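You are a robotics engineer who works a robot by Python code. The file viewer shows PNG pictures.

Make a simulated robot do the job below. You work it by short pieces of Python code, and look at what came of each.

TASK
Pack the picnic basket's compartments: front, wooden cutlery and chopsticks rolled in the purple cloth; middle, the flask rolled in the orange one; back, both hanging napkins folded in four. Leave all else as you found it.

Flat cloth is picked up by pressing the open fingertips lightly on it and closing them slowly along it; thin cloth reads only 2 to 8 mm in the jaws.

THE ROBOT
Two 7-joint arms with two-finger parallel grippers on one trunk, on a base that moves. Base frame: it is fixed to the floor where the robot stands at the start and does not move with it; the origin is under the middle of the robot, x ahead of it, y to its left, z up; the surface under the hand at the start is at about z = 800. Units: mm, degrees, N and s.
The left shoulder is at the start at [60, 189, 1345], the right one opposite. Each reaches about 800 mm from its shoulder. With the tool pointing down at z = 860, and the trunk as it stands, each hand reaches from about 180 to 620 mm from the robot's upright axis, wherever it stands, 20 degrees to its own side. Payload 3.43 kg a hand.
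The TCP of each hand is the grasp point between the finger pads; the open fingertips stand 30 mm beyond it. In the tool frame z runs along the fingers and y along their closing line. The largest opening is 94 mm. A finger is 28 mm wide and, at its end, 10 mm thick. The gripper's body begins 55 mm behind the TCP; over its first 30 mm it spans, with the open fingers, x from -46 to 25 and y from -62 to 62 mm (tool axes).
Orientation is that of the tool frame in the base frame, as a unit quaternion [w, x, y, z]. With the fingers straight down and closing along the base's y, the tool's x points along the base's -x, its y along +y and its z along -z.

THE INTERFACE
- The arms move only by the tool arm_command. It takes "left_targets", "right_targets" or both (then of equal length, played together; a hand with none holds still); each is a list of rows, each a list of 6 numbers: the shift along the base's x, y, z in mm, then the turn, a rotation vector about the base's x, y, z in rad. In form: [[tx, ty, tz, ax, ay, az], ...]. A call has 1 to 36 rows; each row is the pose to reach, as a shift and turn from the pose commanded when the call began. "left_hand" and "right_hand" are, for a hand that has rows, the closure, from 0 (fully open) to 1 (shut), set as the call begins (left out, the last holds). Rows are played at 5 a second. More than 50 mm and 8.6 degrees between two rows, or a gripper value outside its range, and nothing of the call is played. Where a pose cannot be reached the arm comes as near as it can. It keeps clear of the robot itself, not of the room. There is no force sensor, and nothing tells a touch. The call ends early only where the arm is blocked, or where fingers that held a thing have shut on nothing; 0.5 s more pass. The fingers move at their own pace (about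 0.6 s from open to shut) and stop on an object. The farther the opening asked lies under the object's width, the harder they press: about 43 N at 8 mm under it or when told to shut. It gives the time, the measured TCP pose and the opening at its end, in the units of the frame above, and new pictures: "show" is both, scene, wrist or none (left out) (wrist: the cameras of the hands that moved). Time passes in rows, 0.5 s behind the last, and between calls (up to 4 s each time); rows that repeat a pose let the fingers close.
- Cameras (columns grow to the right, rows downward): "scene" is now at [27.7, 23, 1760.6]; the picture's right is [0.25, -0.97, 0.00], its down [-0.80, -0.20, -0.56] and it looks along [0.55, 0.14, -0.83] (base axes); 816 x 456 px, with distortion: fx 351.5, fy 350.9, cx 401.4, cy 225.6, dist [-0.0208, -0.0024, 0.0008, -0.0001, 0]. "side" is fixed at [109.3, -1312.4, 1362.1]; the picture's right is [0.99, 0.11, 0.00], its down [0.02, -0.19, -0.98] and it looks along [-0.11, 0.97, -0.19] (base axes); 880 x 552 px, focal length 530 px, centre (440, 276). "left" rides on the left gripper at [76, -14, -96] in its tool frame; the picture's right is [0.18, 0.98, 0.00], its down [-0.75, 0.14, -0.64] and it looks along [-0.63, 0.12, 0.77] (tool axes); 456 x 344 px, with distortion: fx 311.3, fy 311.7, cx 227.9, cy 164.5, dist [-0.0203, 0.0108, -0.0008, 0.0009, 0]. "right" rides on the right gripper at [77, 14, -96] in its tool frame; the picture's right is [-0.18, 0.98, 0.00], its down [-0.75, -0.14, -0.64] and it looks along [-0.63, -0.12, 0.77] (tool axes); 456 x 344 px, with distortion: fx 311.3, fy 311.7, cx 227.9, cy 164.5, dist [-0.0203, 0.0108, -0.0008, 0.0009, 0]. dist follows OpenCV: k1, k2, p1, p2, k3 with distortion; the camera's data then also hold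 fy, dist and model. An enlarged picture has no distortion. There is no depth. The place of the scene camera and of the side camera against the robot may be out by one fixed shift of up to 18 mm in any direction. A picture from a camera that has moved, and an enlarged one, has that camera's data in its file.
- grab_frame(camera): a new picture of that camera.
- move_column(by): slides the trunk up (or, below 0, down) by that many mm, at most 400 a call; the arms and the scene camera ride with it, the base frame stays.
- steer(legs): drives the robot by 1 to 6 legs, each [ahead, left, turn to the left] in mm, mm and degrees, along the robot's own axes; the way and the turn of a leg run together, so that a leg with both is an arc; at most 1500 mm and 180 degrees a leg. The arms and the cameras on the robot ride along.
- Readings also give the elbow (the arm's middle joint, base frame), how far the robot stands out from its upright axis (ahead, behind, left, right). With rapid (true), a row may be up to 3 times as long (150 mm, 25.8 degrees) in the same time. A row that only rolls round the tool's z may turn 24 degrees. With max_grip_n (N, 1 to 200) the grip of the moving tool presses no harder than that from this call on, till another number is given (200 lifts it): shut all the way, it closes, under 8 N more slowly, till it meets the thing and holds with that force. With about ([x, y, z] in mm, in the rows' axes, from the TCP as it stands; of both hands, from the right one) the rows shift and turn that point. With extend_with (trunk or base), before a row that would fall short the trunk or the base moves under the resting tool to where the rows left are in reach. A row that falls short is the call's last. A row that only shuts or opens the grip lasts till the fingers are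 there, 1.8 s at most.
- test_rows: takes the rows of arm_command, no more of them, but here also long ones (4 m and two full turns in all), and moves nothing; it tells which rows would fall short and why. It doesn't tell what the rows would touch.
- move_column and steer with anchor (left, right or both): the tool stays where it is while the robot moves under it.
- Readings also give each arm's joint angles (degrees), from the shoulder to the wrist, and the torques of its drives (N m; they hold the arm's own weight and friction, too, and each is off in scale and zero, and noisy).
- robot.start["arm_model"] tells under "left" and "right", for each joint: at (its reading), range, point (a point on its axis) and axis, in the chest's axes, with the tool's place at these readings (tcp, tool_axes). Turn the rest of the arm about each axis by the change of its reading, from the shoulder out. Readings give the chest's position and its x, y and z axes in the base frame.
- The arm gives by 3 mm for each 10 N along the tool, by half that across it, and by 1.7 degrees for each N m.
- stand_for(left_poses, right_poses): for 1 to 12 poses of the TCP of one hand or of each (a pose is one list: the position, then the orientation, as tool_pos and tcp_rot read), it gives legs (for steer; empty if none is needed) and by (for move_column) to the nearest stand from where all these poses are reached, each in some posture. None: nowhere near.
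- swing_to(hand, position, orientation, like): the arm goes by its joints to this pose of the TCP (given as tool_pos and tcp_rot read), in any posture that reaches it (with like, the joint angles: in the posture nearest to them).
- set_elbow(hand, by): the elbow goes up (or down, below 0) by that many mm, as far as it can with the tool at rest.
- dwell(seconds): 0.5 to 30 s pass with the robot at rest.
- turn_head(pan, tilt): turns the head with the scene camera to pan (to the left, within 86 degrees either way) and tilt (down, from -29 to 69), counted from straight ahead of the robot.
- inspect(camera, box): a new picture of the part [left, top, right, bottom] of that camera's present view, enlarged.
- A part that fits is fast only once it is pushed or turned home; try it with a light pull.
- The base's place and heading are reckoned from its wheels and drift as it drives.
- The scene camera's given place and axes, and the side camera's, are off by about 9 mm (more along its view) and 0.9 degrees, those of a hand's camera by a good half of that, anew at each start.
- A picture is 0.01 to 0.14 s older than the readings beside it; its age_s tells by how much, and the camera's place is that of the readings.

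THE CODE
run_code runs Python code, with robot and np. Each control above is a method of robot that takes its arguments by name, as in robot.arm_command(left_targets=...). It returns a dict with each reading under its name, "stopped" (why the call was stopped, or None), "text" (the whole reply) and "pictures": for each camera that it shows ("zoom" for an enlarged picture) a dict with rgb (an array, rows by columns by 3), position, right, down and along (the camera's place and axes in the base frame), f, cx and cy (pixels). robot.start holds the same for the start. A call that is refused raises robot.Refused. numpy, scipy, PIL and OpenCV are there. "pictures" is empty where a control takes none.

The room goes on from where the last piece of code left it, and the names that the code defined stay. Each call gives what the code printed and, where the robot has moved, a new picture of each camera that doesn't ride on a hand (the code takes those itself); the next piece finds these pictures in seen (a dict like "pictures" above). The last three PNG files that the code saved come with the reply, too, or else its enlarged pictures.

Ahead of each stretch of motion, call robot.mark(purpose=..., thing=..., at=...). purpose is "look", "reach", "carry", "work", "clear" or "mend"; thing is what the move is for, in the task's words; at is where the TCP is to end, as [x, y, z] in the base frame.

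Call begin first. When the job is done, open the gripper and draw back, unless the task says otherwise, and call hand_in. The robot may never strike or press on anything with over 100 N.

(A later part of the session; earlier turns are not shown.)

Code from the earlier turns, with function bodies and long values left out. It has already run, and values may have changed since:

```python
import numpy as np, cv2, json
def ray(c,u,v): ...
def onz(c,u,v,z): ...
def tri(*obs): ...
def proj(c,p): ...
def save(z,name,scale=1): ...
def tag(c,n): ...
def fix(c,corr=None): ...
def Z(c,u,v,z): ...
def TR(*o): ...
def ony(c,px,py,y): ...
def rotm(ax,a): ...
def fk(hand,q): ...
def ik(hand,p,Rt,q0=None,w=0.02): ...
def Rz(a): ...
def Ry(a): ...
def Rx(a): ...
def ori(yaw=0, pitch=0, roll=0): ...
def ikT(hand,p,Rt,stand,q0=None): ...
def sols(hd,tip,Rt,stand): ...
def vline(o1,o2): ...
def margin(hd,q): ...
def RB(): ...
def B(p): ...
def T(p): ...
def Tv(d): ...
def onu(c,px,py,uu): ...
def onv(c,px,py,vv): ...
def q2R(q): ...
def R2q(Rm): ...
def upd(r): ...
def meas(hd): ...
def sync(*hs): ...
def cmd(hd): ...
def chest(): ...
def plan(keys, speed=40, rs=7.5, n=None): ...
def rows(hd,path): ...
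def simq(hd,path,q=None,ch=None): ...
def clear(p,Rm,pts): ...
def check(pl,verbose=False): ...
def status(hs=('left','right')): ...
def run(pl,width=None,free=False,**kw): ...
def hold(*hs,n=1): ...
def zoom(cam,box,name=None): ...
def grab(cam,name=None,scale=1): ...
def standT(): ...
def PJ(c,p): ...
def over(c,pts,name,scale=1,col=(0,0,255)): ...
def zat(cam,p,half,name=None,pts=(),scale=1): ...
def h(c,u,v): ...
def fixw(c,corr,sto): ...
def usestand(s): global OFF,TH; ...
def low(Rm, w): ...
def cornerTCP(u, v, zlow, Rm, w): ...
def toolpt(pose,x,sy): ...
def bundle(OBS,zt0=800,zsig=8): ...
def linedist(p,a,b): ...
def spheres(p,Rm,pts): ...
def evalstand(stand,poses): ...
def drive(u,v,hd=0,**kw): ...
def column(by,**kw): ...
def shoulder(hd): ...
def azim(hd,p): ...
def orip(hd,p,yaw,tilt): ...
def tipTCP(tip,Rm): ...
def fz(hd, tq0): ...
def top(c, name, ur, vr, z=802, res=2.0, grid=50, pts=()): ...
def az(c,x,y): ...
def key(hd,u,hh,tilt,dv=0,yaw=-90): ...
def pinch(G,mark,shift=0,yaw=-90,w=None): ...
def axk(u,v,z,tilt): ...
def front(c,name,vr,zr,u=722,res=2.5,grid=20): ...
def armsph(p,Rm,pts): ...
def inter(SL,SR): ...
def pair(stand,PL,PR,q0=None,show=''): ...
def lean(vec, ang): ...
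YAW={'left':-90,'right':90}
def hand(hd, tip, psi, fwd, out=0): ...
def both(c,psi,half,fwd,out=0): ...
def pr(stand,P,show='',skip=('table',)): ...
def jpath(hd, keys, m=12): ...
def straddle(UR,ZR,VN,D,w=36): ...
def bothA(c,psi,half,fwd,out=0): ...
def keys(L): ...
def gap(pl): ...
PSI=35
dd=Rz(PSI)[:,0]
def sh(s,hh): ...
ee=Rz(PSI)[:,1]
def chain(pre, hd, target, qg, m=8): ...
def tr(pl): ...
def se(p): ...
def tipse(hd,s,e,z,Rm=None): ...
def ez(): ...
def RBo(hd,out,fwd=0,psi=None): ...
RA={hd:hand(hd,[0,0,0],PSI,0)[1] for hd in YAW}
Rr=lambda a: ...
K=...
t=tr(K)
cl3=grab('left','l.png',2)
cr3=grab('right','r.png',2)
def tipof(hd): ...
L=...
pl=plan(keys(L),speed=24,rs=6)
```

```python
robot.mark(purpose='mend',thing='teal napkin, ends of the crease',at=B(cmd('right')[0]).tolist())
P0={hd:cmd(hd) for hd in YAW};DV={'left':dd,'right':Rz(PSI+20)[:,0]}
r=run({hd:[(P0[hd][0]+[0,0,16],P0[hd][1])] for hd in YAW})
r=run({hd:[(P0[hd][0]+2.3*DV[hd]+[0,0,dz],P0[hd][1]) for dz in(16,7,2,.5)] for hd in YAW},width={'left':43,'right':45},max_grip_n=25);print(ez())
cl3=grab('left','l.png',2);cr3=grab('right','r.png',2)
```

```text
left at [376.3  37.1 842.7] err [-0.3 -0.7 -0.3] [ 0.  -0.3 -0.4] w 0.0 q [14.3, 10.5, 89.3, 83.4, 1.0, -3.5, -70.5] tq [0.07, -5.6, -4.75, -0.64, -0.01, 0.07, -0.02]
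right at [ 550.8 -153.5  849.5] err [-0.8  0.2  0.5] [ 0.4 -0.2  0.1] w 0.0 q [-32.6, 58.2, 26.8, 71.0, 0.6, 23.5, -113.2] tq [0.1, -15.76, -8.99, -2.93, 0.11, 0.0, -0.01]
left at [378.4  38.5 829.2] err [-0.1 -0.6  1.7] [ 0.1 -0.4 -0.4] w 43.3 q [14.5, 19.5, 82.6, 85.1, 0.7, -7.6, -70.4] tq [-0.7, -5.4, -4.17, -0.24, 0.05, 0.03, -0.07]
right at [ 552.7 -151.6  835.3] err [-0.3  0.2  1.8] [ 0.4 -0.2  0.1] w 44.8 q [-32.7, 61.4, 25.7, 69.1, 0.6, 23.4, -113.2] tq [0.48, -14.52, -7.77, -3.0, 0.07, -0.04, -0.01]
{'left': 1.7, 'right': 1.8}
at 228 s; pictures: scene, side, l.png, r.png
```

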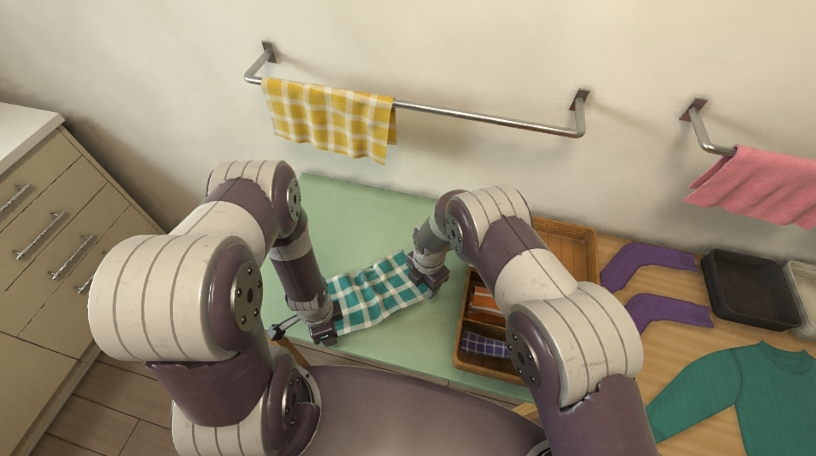

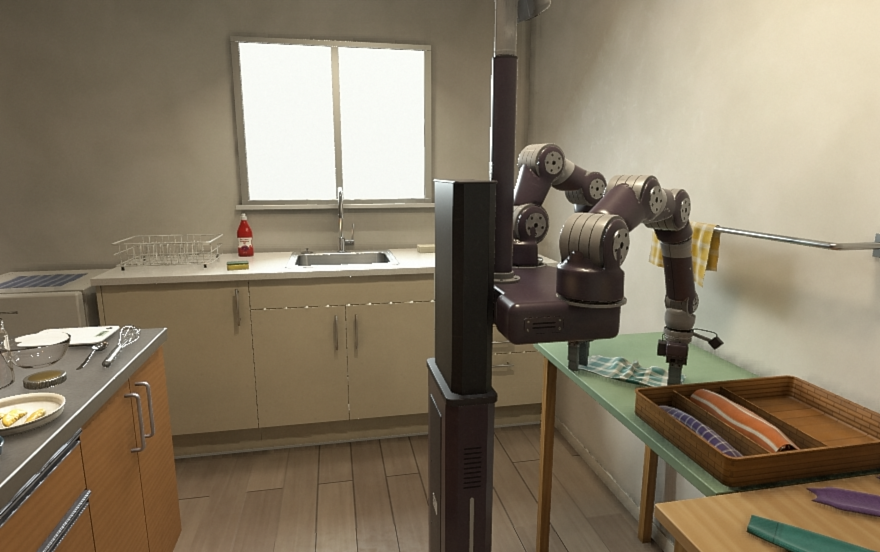

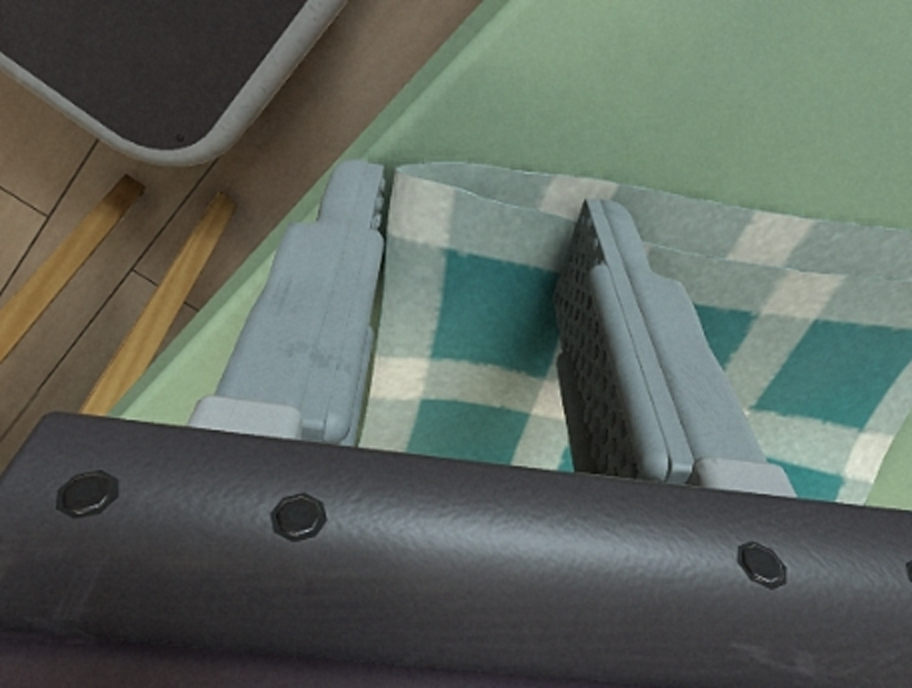

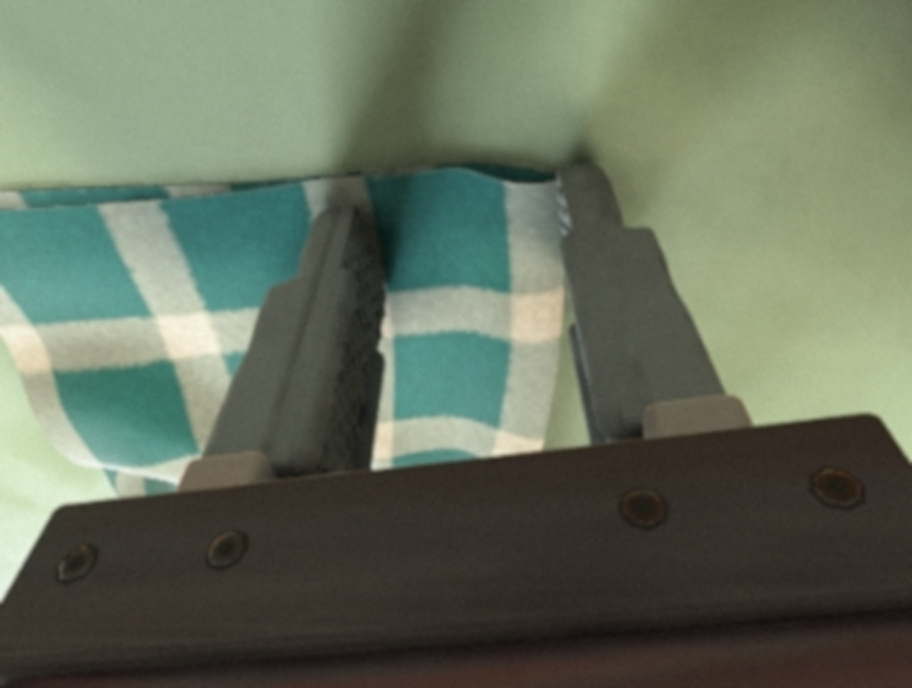

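```python
SH={'left':-6,'right':-2}
K={hd:[(cmd(hd)[0]+DV[hd]*SH[hd]*min(i,5)/5,cmd(hd)[1]) for i in range(8)] for hd in YAW}
r=run(K,width={'left':0,'right':0},max_grip_n=7.5)
cl3=grab('left','l.png',2);cr3=grab('right','r.png',2)
```

```text
left at [374.1  35.2 829.3] err [ 0.5 -0.5  1.8] [ 0.1 -0.4 -0.2] w 11.0 q [13.9, 18.8, 83.3, 85.8, 0.5, -8.4, -69.5] tq [-0.49, -4.71, -3.22, 0.18, 0.06, 0.33, -0.1]
right at [ 552.4 -152.1  835.1] err [0.5 1.4 1.6] [ 0.4 -0.1  0.3] w 2.3 q [-32.7, 61.3, 25.8, 69.2, 0.6, 23.4, -113.4] tq [-0.14, -13.3, -6.75, -2.05, -0.05, 0.31, 0.02]
at 233 s; pictures: scene, side, l.png, r.png
```

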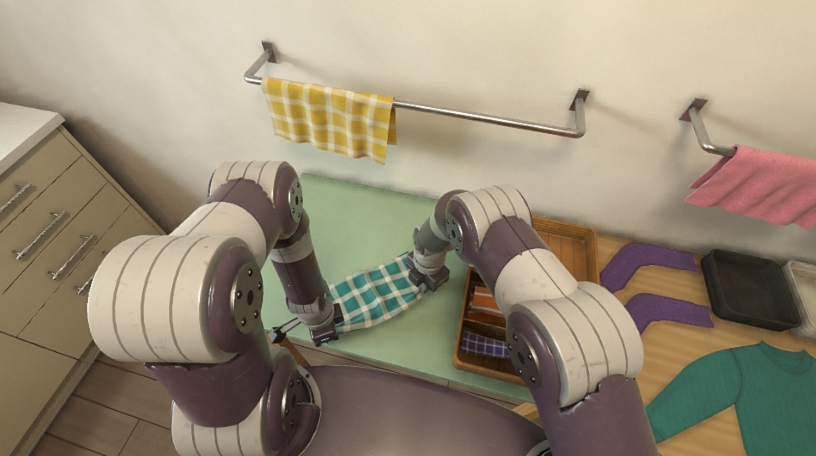

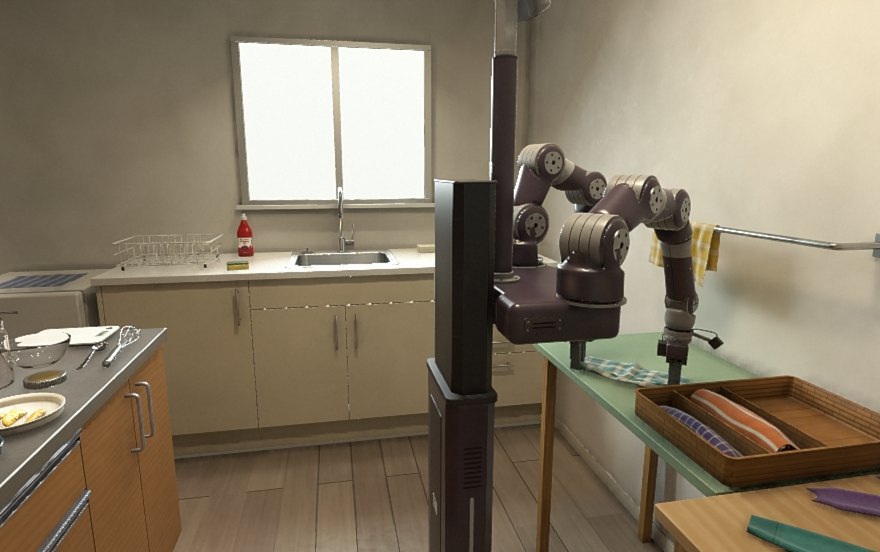

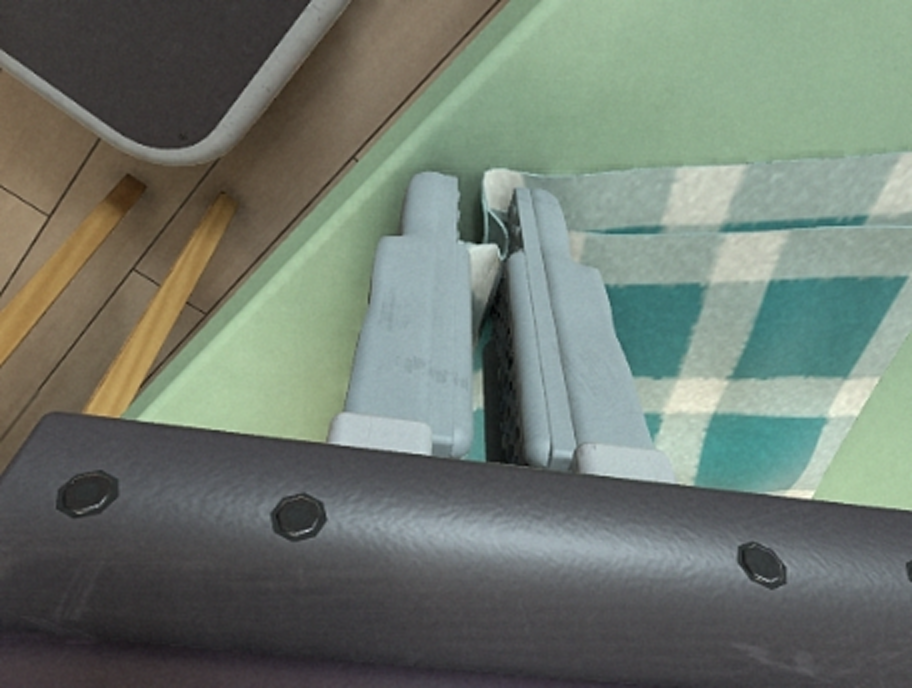

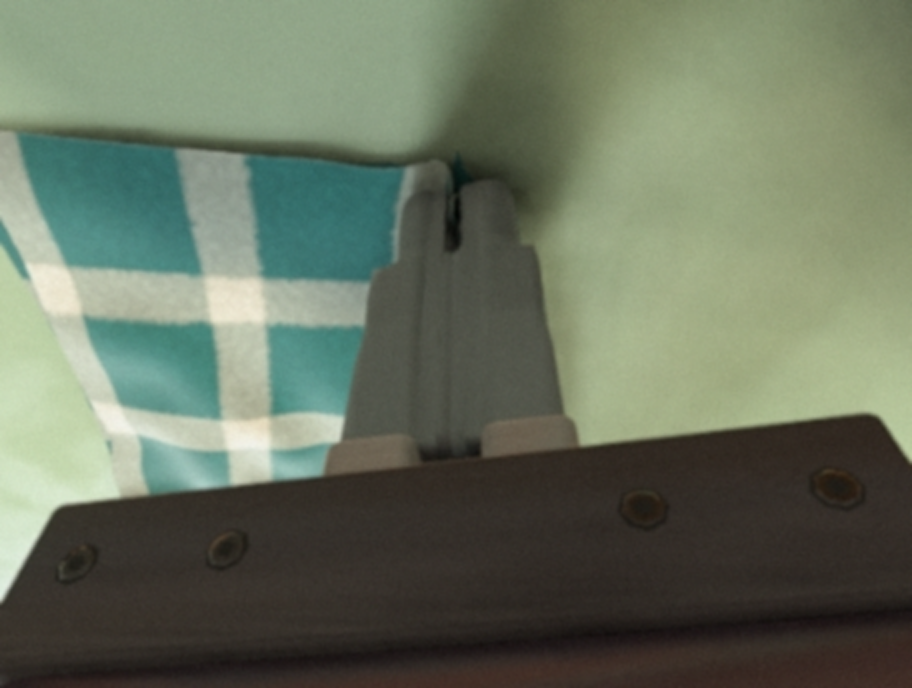

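```python
print(se(tipof('left')),se(tipof('right')))
L=[{'left':tipse('left',-128,135,812,hand('left',[0,0,0],PSI,2)[1]),'right':tipse('right',-93,-123,819,hand('right',[0,0,0],PSI+15,2)[1])},
   {'left':tipse('left',-85,133,880,hand('left',[0,0,0],PSI,12)[1]),'right':tipse('right',-72,-127,888,hand('right',[0,0,0],PSI+6,12)[1])},
   bothA(sh(0,160),PSI,132,25),bothA(sh(85,180),PSI,134,33)]
pl=plan(keys(L),speed=22,rs=6);pl={hd:[cmd(hd)]+pl[hd] for hd in pl};t=tr(pl);print(t)
if t.startswith('every'):
    robot.mark(purpose='mend',thing='teal napkin',at=B(pl['right'][-1][0]).tolist())
    r=run(pl,width={'left':0,'right':0},max_grip_n=22)
cl3=grab('left','l.png',2);cr3=grab('right','r.png',2);zs=zat('side',sh(85,110),62,'side.png')
```

```text
[-132.2  136.2  797.5] [ -94.7 -121.   803.5]
every row is in reach
left at [ 537.2  145.  1000.8] err [-0.2 -0.6  0.1] [-0.1  0.1 -0.5] w 2.3 q [19.8, 6.7, 55.3, 102.9, 25.9, -18.8, -102.0] tq [-0.2, -7.36, -6.24, -2.82, 0.05, -0.63, -0.06]
right at [ 694.9  -69.8 1009.1] err [-0.7  0.6 -0.1] [ 0.1 -0.2  0.1] w 2.3 q [-31.3, 48.5, 21.3, 66.2, 12.0, 11.0, -105.2] tq [0.31, -16.88, -11.23, -5.33, -0.04, -0.62, 0.02]
at 238 s; pictures: scene, side, l.png, r.png, side.png
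```

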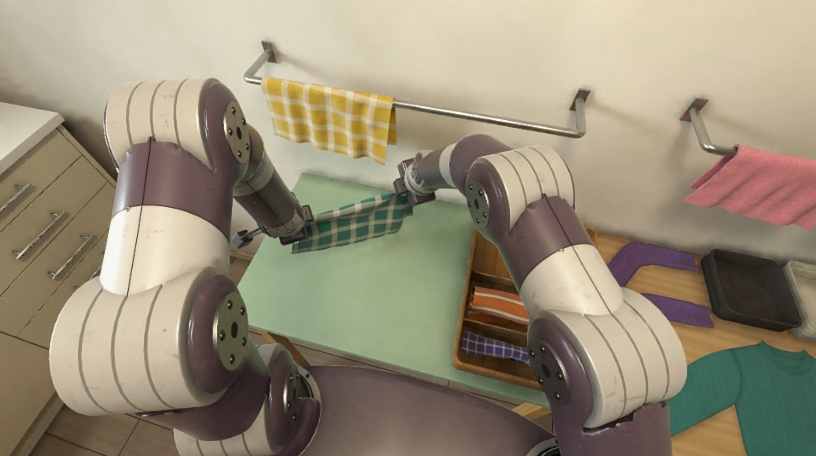

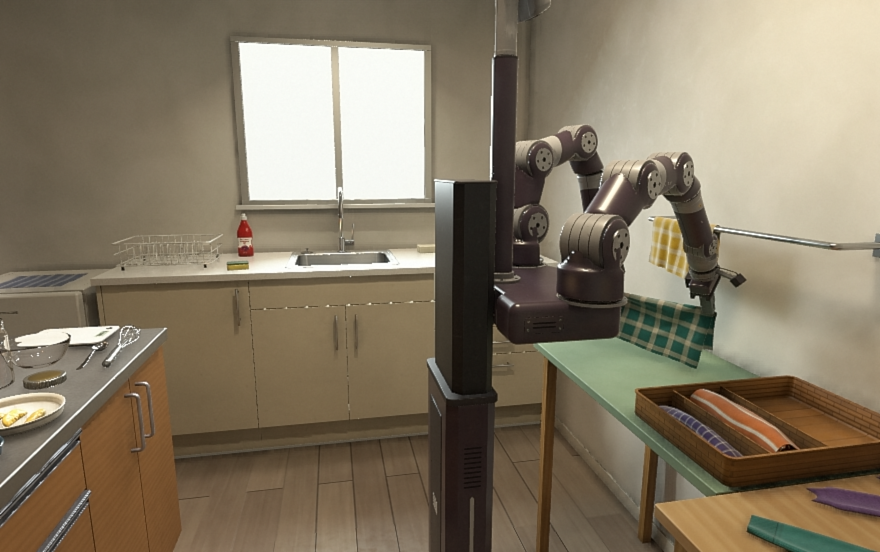

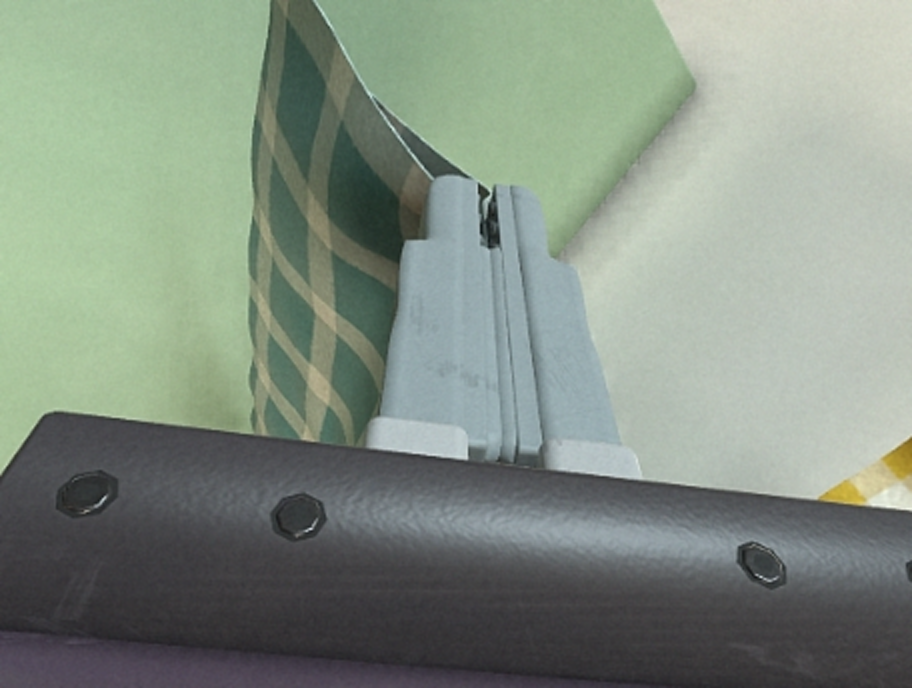

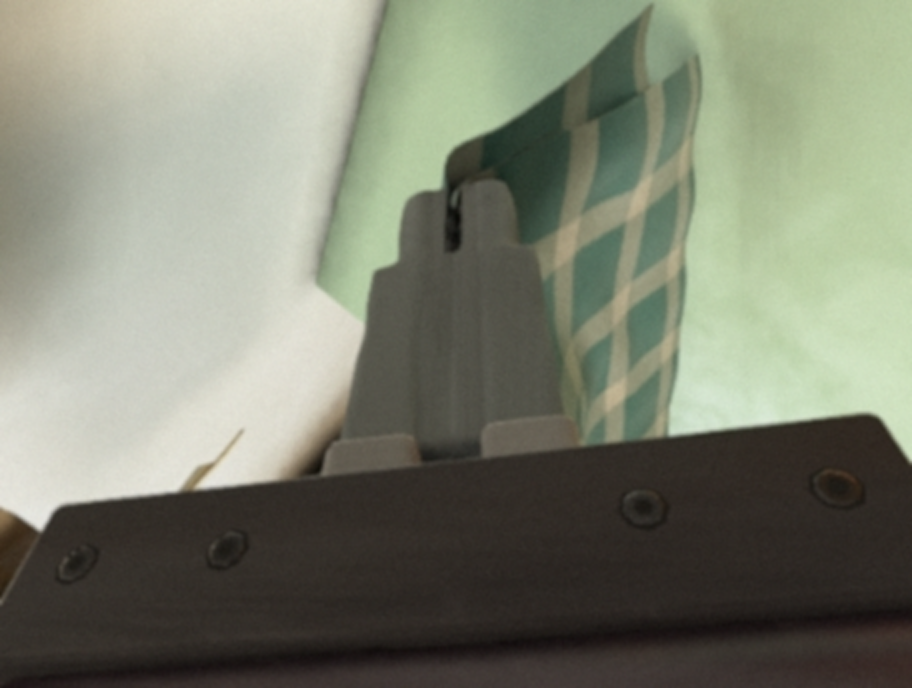

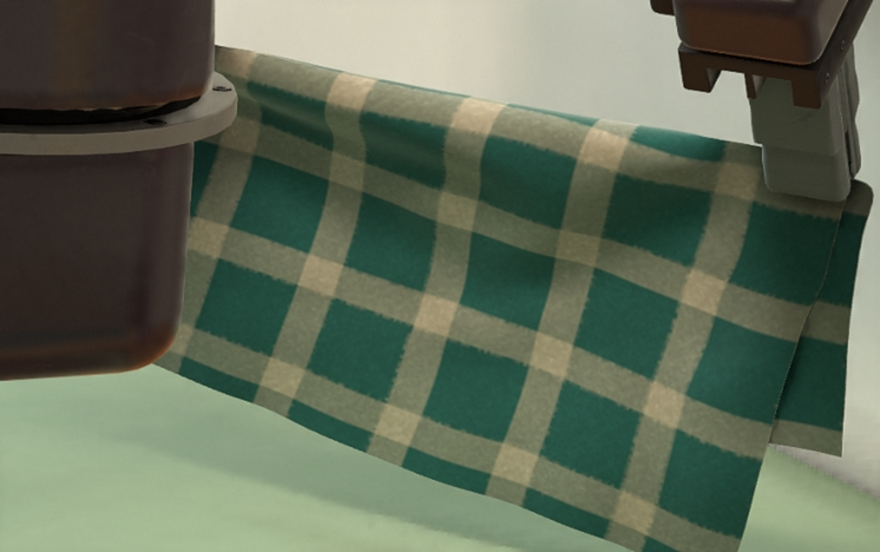

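```python
zs=zat('side',sh(85,90),70,'side.png');zc=zat('scene',sh(85,110),80,'s.png');z=zoom('right',[190,0,370,135],'r.png')
```

```text
at 238 s; pictures: side.png, s.png, r.png
```

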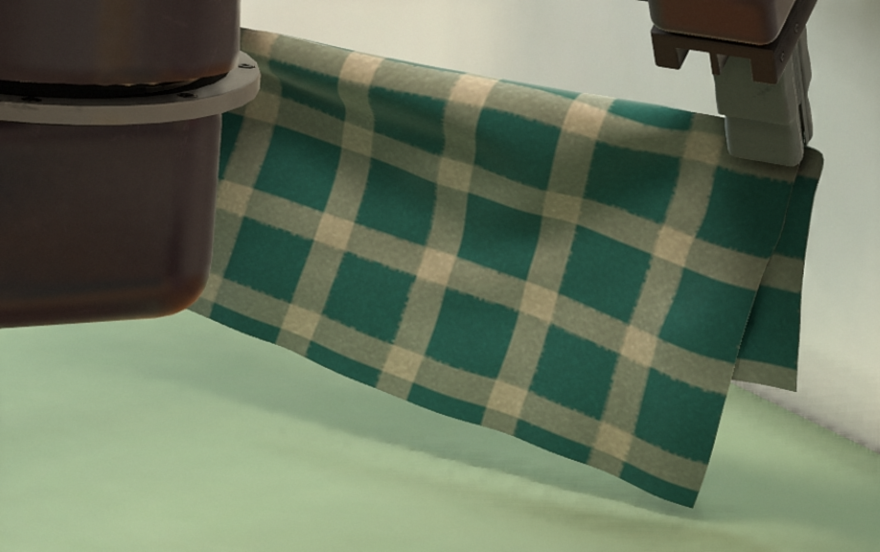

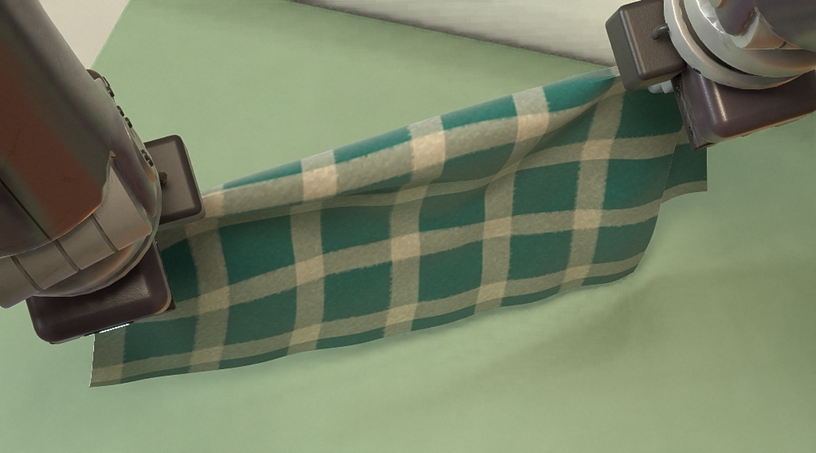

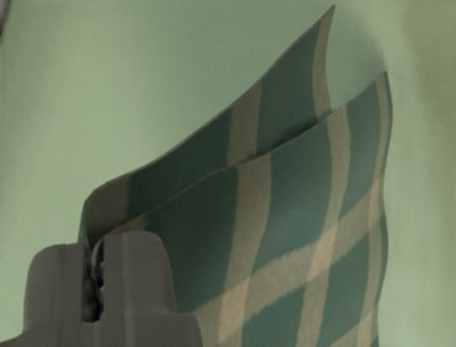

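```python
print(se(TR((zs,694,507),(zc,633,278))[0]),se(TR((zs,797,391),(zc,707,190))[0]))
L=[bothA(sh(s,hh),PSI,134,f) for s,hh,f in((82,160,33),(72,128,33),(45,92,33),(5,56,33),(-37,26,32),(-62,13,31))]
pl=plan(keys(L),speed=18,rs=6);check(pl);t=tr(pl)
if t.startswith('every'):
    robot.mark(purpose='mend',thing='teal napkin, first fold',at=B(pl['right'][-1][0]).tolist())
    r=run(pl)
z=zat('side',sh(0,20),72,'side.png');cl3=grab('left','l.png',2);cr3=grab('right','r.png',2)
```

```text
[  85.8 -119.3  805.3] [  82.4 -158.6  871. ]
left 14 rows; err 0.0 end q [  5.3  28.3  82.6  89.4  19.8 -49.5 -76.9] max dq [2.1 2.1 2.6 2.1 2.3 2.9 2.7] {'table': 55}
right 14 rows; err 3.8 end q [ -29.8   32.8   95.    21.3   77.4    2.8 -172. ] max dq [ 0.2  3.   9.5  6.1 32.7  1.9 32.9] {'yellow': 31, 'basket': 35}
right hand would fall short: row 14 (row 14: joint 3, 7 at its end (1 is at the shoulder); short by 7.0 mm and 0.0 degrees; another posture of the arm reaches the last pose; with extend_with the robot looks for a place from which the rows are in reach)
at 238 s; pictures: scene, side, side.png, l.png, r.png
```

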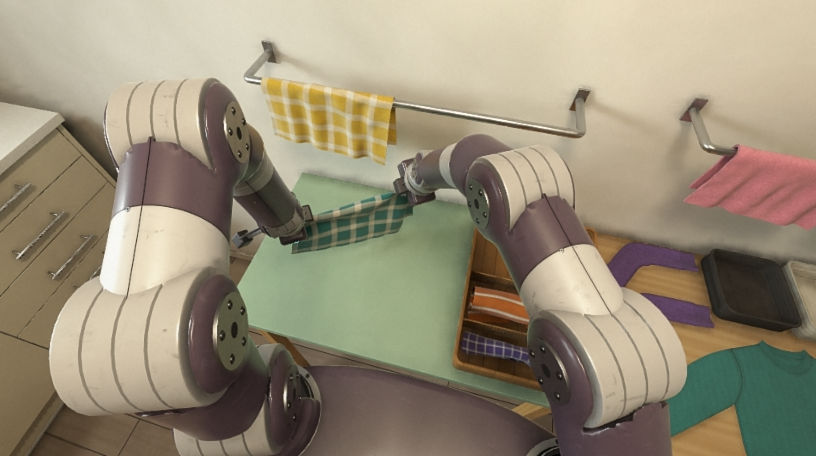

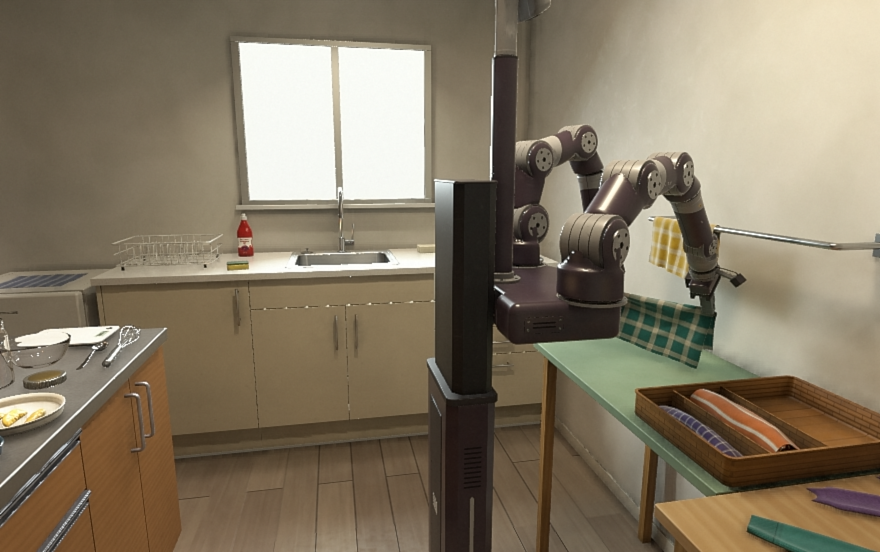

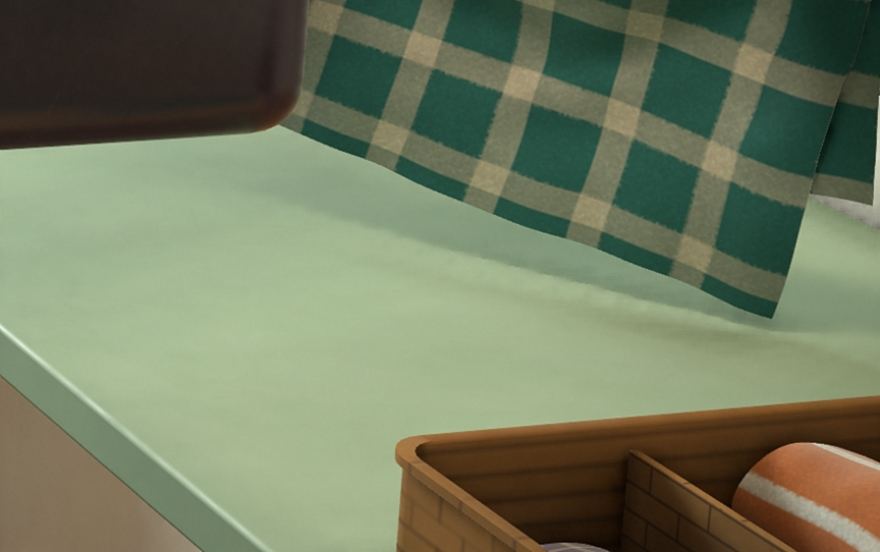

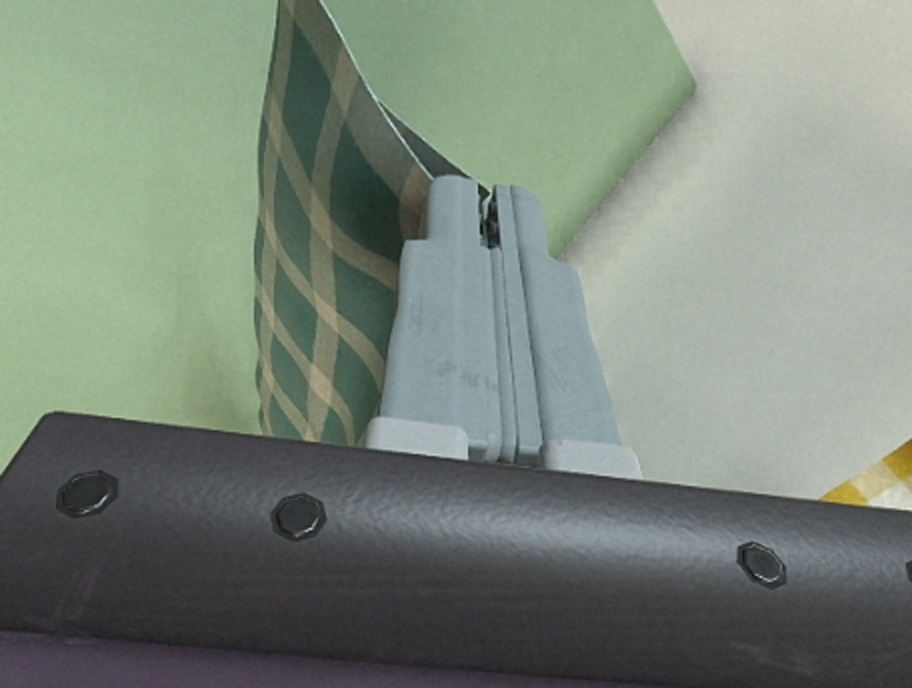

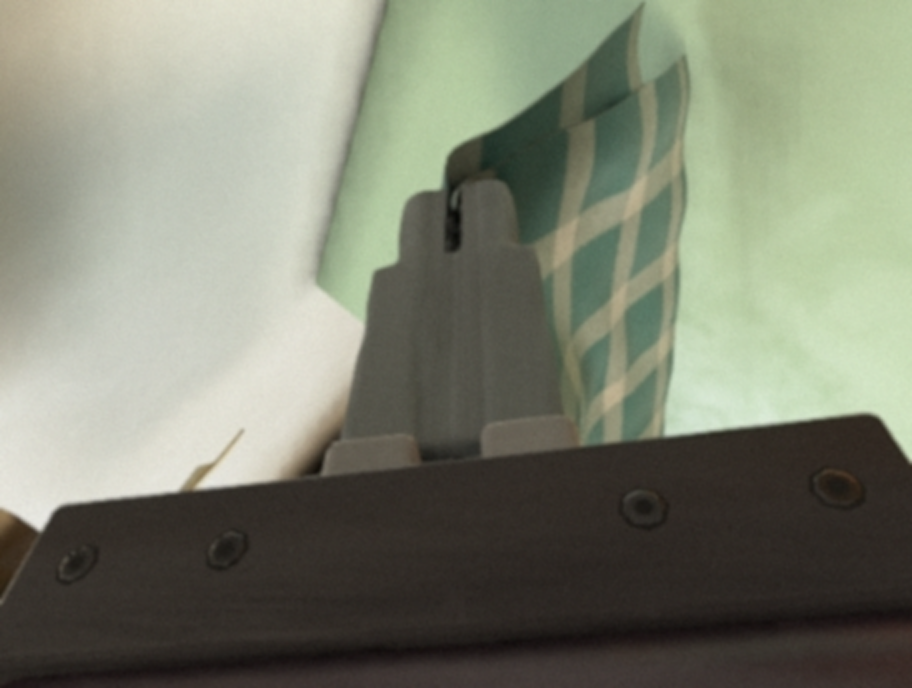

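```python
def both2(s,hh,half,fl,fr): return {'left':bothA(sh(s,hh),PSI,half,fl)['left'],'right':bothA(sh(s,hh),PSI,half,fr)['right']}
L=[both2(s,hh,134,fl,fr) for s,hh,fl,fr in((80,160,33,31),(68,128,32,27),(42,92,30,21),(3,56,28,15),(-38,26,26,11),(-62,12,25,9))]
pl=plan(keys(L),speed=18,rs=6);check(pl);t=tr(pl)
if t.startswith('every'):
    robot.mark(purpose='mend',thing='teal napkin, first fold',at=B(pl['right'][-1][0]).tolist())
    r=run(pl)
z=zat('side',sh(0,20),72,'side.png');cl3=grab('left','l.png',2);cr3=grab('right','r.png',2)
```

```text
left 14 rows; err 0.0 end q [  9.   26.8  79.2  90.9  16.7 -40.8 -78.7] max dq [1.5 2.  2.5 1.8 2.2 2.1 2.6] {}
right 14 rows; err 0.0 end q [-30.8  59.6  26.5  70.    2.7  14.9 -97. ] max dq [0.1 2.2 1.1 1.3 1.8 1.4 1.9] {'yellow': 31}
every row is in reach
left at [419.5  62.8 834.4] err [-0.5 -0.6 -0.3] [-0.1 -0.3 -0.1] w 2.3 q [9.0, 25.6, 80.5, 90.7, 16.2, -41.0, -78.4] tq [-0.35, -6.42, -3.84, -0.3, 0.05, -0.44, -0.04]
right at [ 584.7 -148.1  845.8] err [-0.  -0.1  0.2] [ 0.1 -0.4 -0. ] w 2.3 q [-30.8, 59.7, 25.1, 72.1, 2.9, 13.6, -97.2] tq [0.2, -15.43, -9.17, -3.47, -0.01, -0.05, 0.03]
at 242 s; pictures: scene, side, side.png, l.png, r.png
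```

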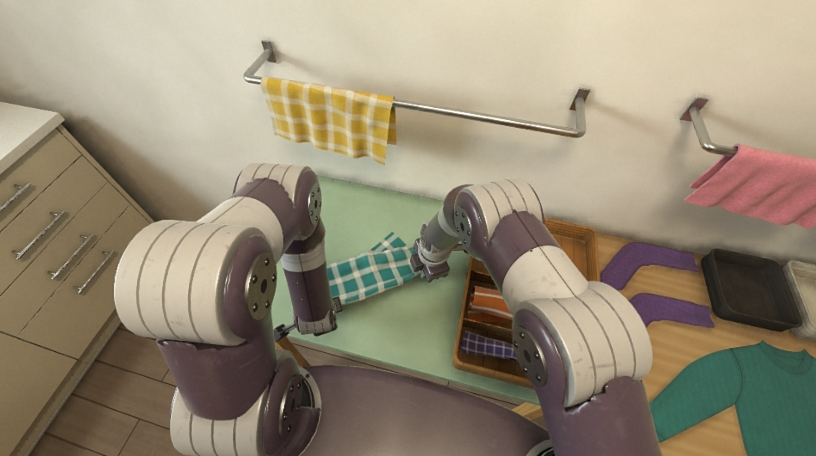

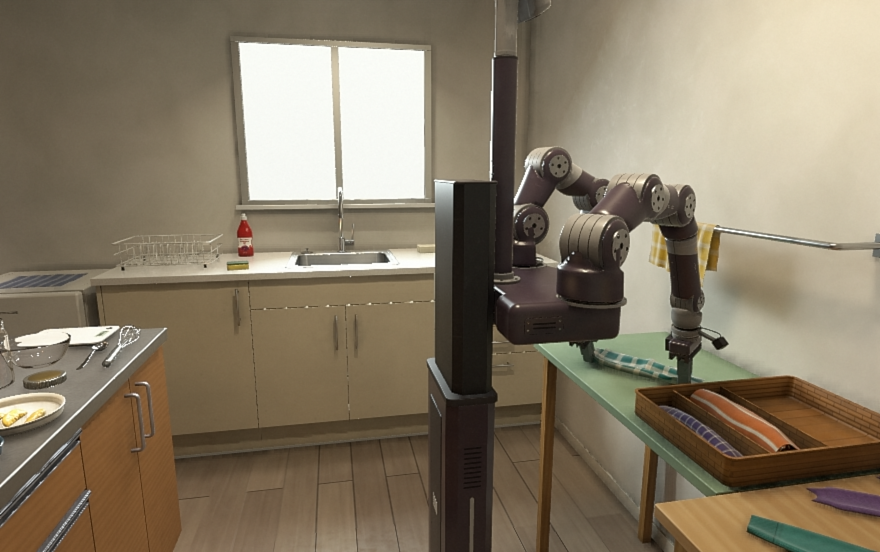

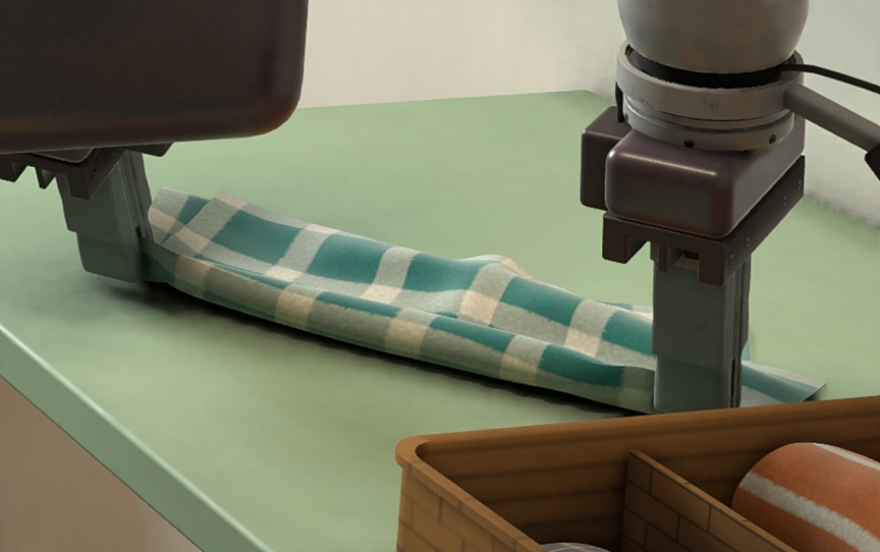

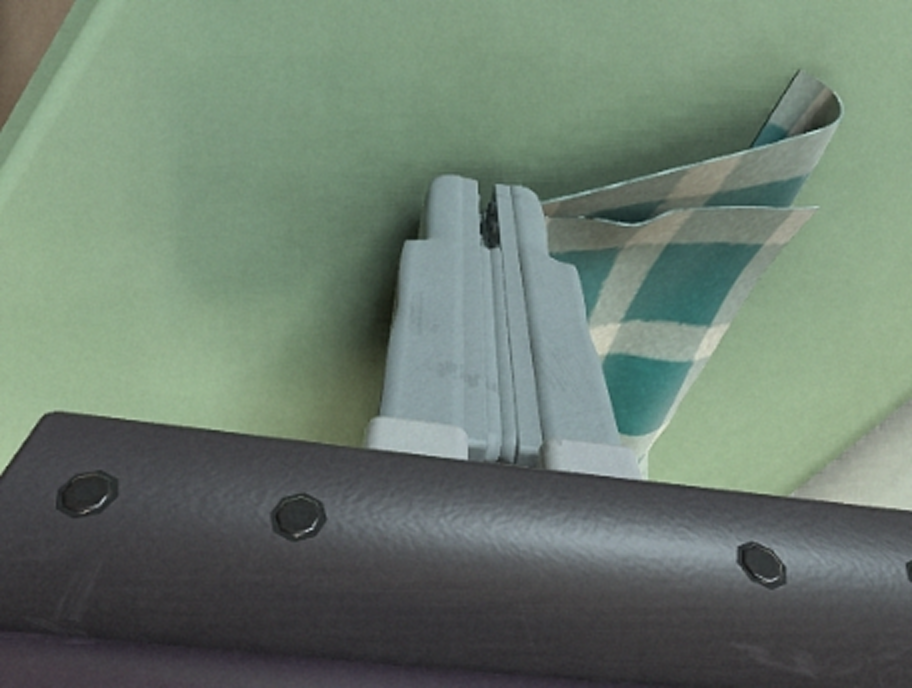

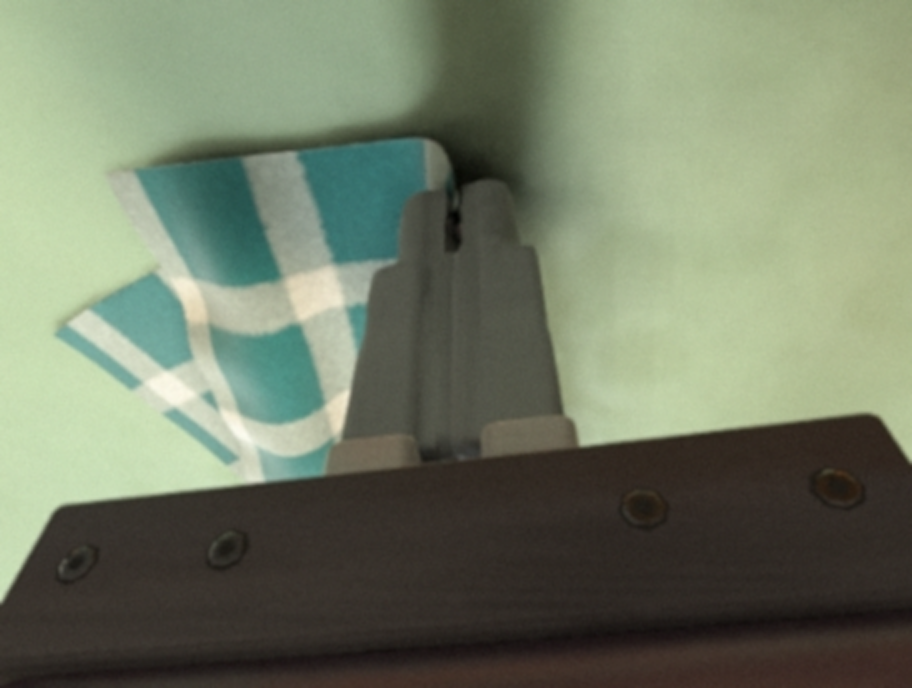

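```python
C=np.array([540,-15,800.])
zs=zat('side',sh(25,20),72)
print('tips',se(tipof('left')),se(tipof('right')))
for zz in(803,812,822): print(zz,'L top corner',se(Z(*h(cl3,818,206),zz)),'L edge',se(Z(*h(cl3,690,209),zz)),'L free edge',se(Z(*h(cl3,715,345),zz)))
for zz in(806,812): print(zz,'R top corner',se(Z(*h(cr3,108,174),zz)),'R edge',se(Z(*h(cr3,270,154),zz)),'R free edge',se(Z(*h(cr3,160,272),zz)),'R low corner',se(Z(*h(cr3,56,333),zz)))
zs=zat('side',sh(25,20),72,'side.png')
c=grab('scene');top(c,'t.png',(380,740),(-220,200),z=806,res=2.1)
```

```text
tips [-40.7 133.1 807.5] [ -35.  -134.6  816. ]
803 L top corner [ 91.1 128.3 803. ] L edge [ 30.5 131.9 803. ] L free edge [ 79.8  68.3 803. ]
812 L top corner [ 74.4 134.8 812. ] L edge [ 18.8 138.1 812. ] L free edge [ 64.   79.8 812. ]
822 L top corner [ 55.8 142.  822. ] L edge [  5.8 145.  822. ] L free edge [ 46.5  92.5 822. ]
806 R top corner [  63.2 -157.1  806. ] R edge [  13.1 -157.3  806. ] R free edge [  65.  -124.4  806. ] R low corner [ 122.1 -101.7  806. ]
812 R top corner [  57.2 -159.5  812. ] R edge [   9.4 -159.8  812. ] R free edge [  59.  -128.4  812. ] R low corner [ 113.5 -106.7  812. ]
at 242 s; pictures: side.png, t.png
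```

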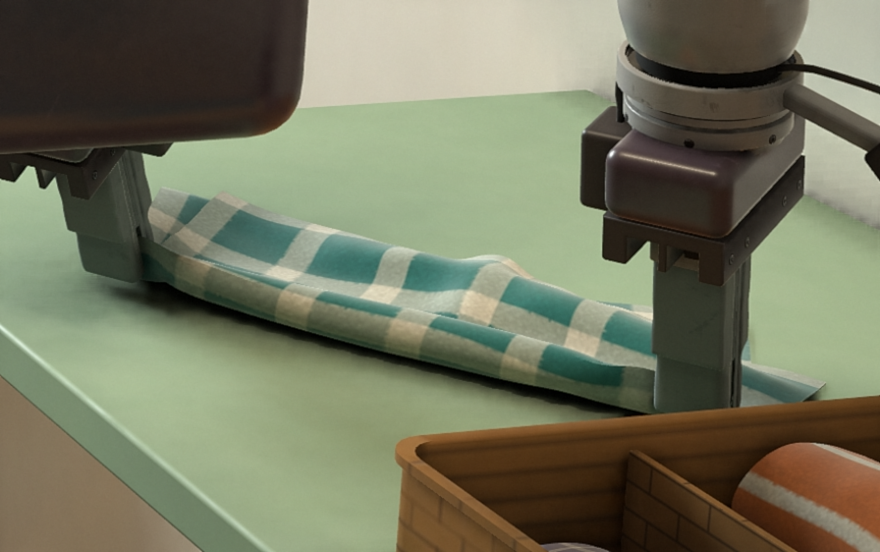

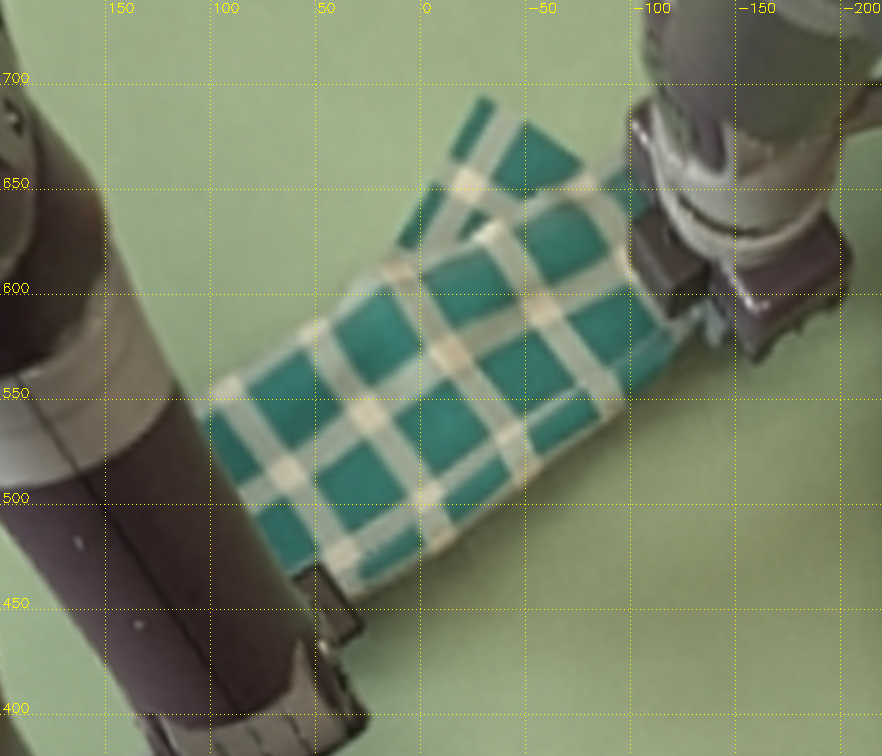

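```python
RA={hd:hand(hd,[0,0,0],PSI,0)[1] for hd in YAW}
Rf=lambda hd,f,o=0: hand(hd,[0,0,0],PSI,f,o)[1]
up={'left':[tipse('left',-41,133,z,Rf('left',f)) for z,f in((812,25),(826,22),(843,18))],'right':[tipse('right',-35,-134.6,z,Rf('right',f)) for z,f in((819,9),(833,8),(850,6))]}
PT={'left':tipse('left',44,120,850,RA['left']),'right':tipse('right',33,-142,858,RA['right'])}
pl={'left':chain(up['left'],'left',PT['left'],[15,35,40,90,0,10,-70],m=4),'right':chain(up['right'],'right',PT['right'],[-30,60,20,65,0,35,-95],m=4)}
check(pl,True);t=tr(pl)
if t.startswith('every'):
    robot.mark(purpose='mend',thing='teal napkin, upper corners',at=B(pl['right'][-1][0]).tolist())
    r=run(pl,width={'left':22,'right':22})
cl3=grab('left','l.png',2);cr3=grab('right','r.png',2);zs=zat('side',sh(25,20),72,'side.png')
```

```text
left 7 rows; err 0.0 end q [ 20.6  32.1  52.7  80.7  -0.   14.5 -75.3] max dq [ 2.   4.4  5.9  4.9  9.2 11.   7. ] {}
    [419.7  63.2 839.2] [  9.   24.7  79.9  91.7  16.9 -40.2 -78.9] 0.0
    [420.9  64.  853.8] [ 10.6  21.1  77.1  95.5  15.9 -34.9 -80.1] 0.0
    [422.5  65.1 871.5] [ 12.5  17.4  73.2  99.4  15.  -27.5 -81.7] 0.0
    [449.   68.4 869.8] [ 14.5  20.3  68.4  94.6  12.2 -16.5 -81. ] 0.0
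    [472.3  76.6 870.8] [ 16.5  23.7  63.6  89.7  10.5  -5.8 -81.5] 0.0
    [491.8  90.1 874.2] [ 18.6  28.1  57.7  85.5   1.3   4.3 -74.5] 0.0
    [507.2 108.5 880. ] [ 20.6  32.1  52.7  80.7  -0.   14.5 -75.3] 0.0
right 7 rows; err 0.0 end q [-30.9  76.9   6.7  47.   -0.   49.3 -94.3] max dq [0.1 5.1 4.1 6.6 0.8 6.9 0.9] {}
    [ 584.7 -148.   848.6] [-30.8  59.7  24.7  71.9   2.7  14.7 -97. ] 0.0
    [ 585.1 -147.7  862.7] [-30.9  57.9  24.1  72.8   2.1  17.2 -96.3] 0.0
    [ 586.  -147.1  879.8] [-30.9  56.4  22.8  73.1   1.2  21.7 -95.4] 0.0
    [ 605.1 -135.9  879.7] [-30.9  61.5  18.8  66.5   0.9  28.6 -95.1] 0.0
    [ 622.1 -126.3  881.1] [-30.9  66.6  14.8  60.    0.6  35.5 -94.9] 0.0
    [ 636.6 -118.5  883.9] [-30.9  71.7  10.8  53.5   0.3  42.4 -94.6] 0.0
    [ 648.5 -112.4  888. ] [-30.9  76.9   6.7  47.   -0.   49.3 -94.3] 0.0
every row is in reach
left at [507.6 108.8 879.5] err [ 0.4  0.3 -0.5] [-0.3 -0.2 -0.1] w 22.4 q [20.7, 38.3, 40.3, 90.9, 1.6, 10.2, -77.3] tq [-0.39, -10.62, -5.81, -1.77, 0.0, -0.08, -0.06]
right at [ 648.6 -112.   887.8] err [ 0.1  0.4 -0.2] [ 0.1 -0.2  0. ] w 22.0 q [-30.9, 75.5, 7.7, 48.3, 0.0, 48.1, -94.4] tq [-0.16, -18.56, -10.22, -4.47, -0.05, 0.0, 0.07]
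at 244 s; pictures: scene, side, l.png, r.png, side.png
```

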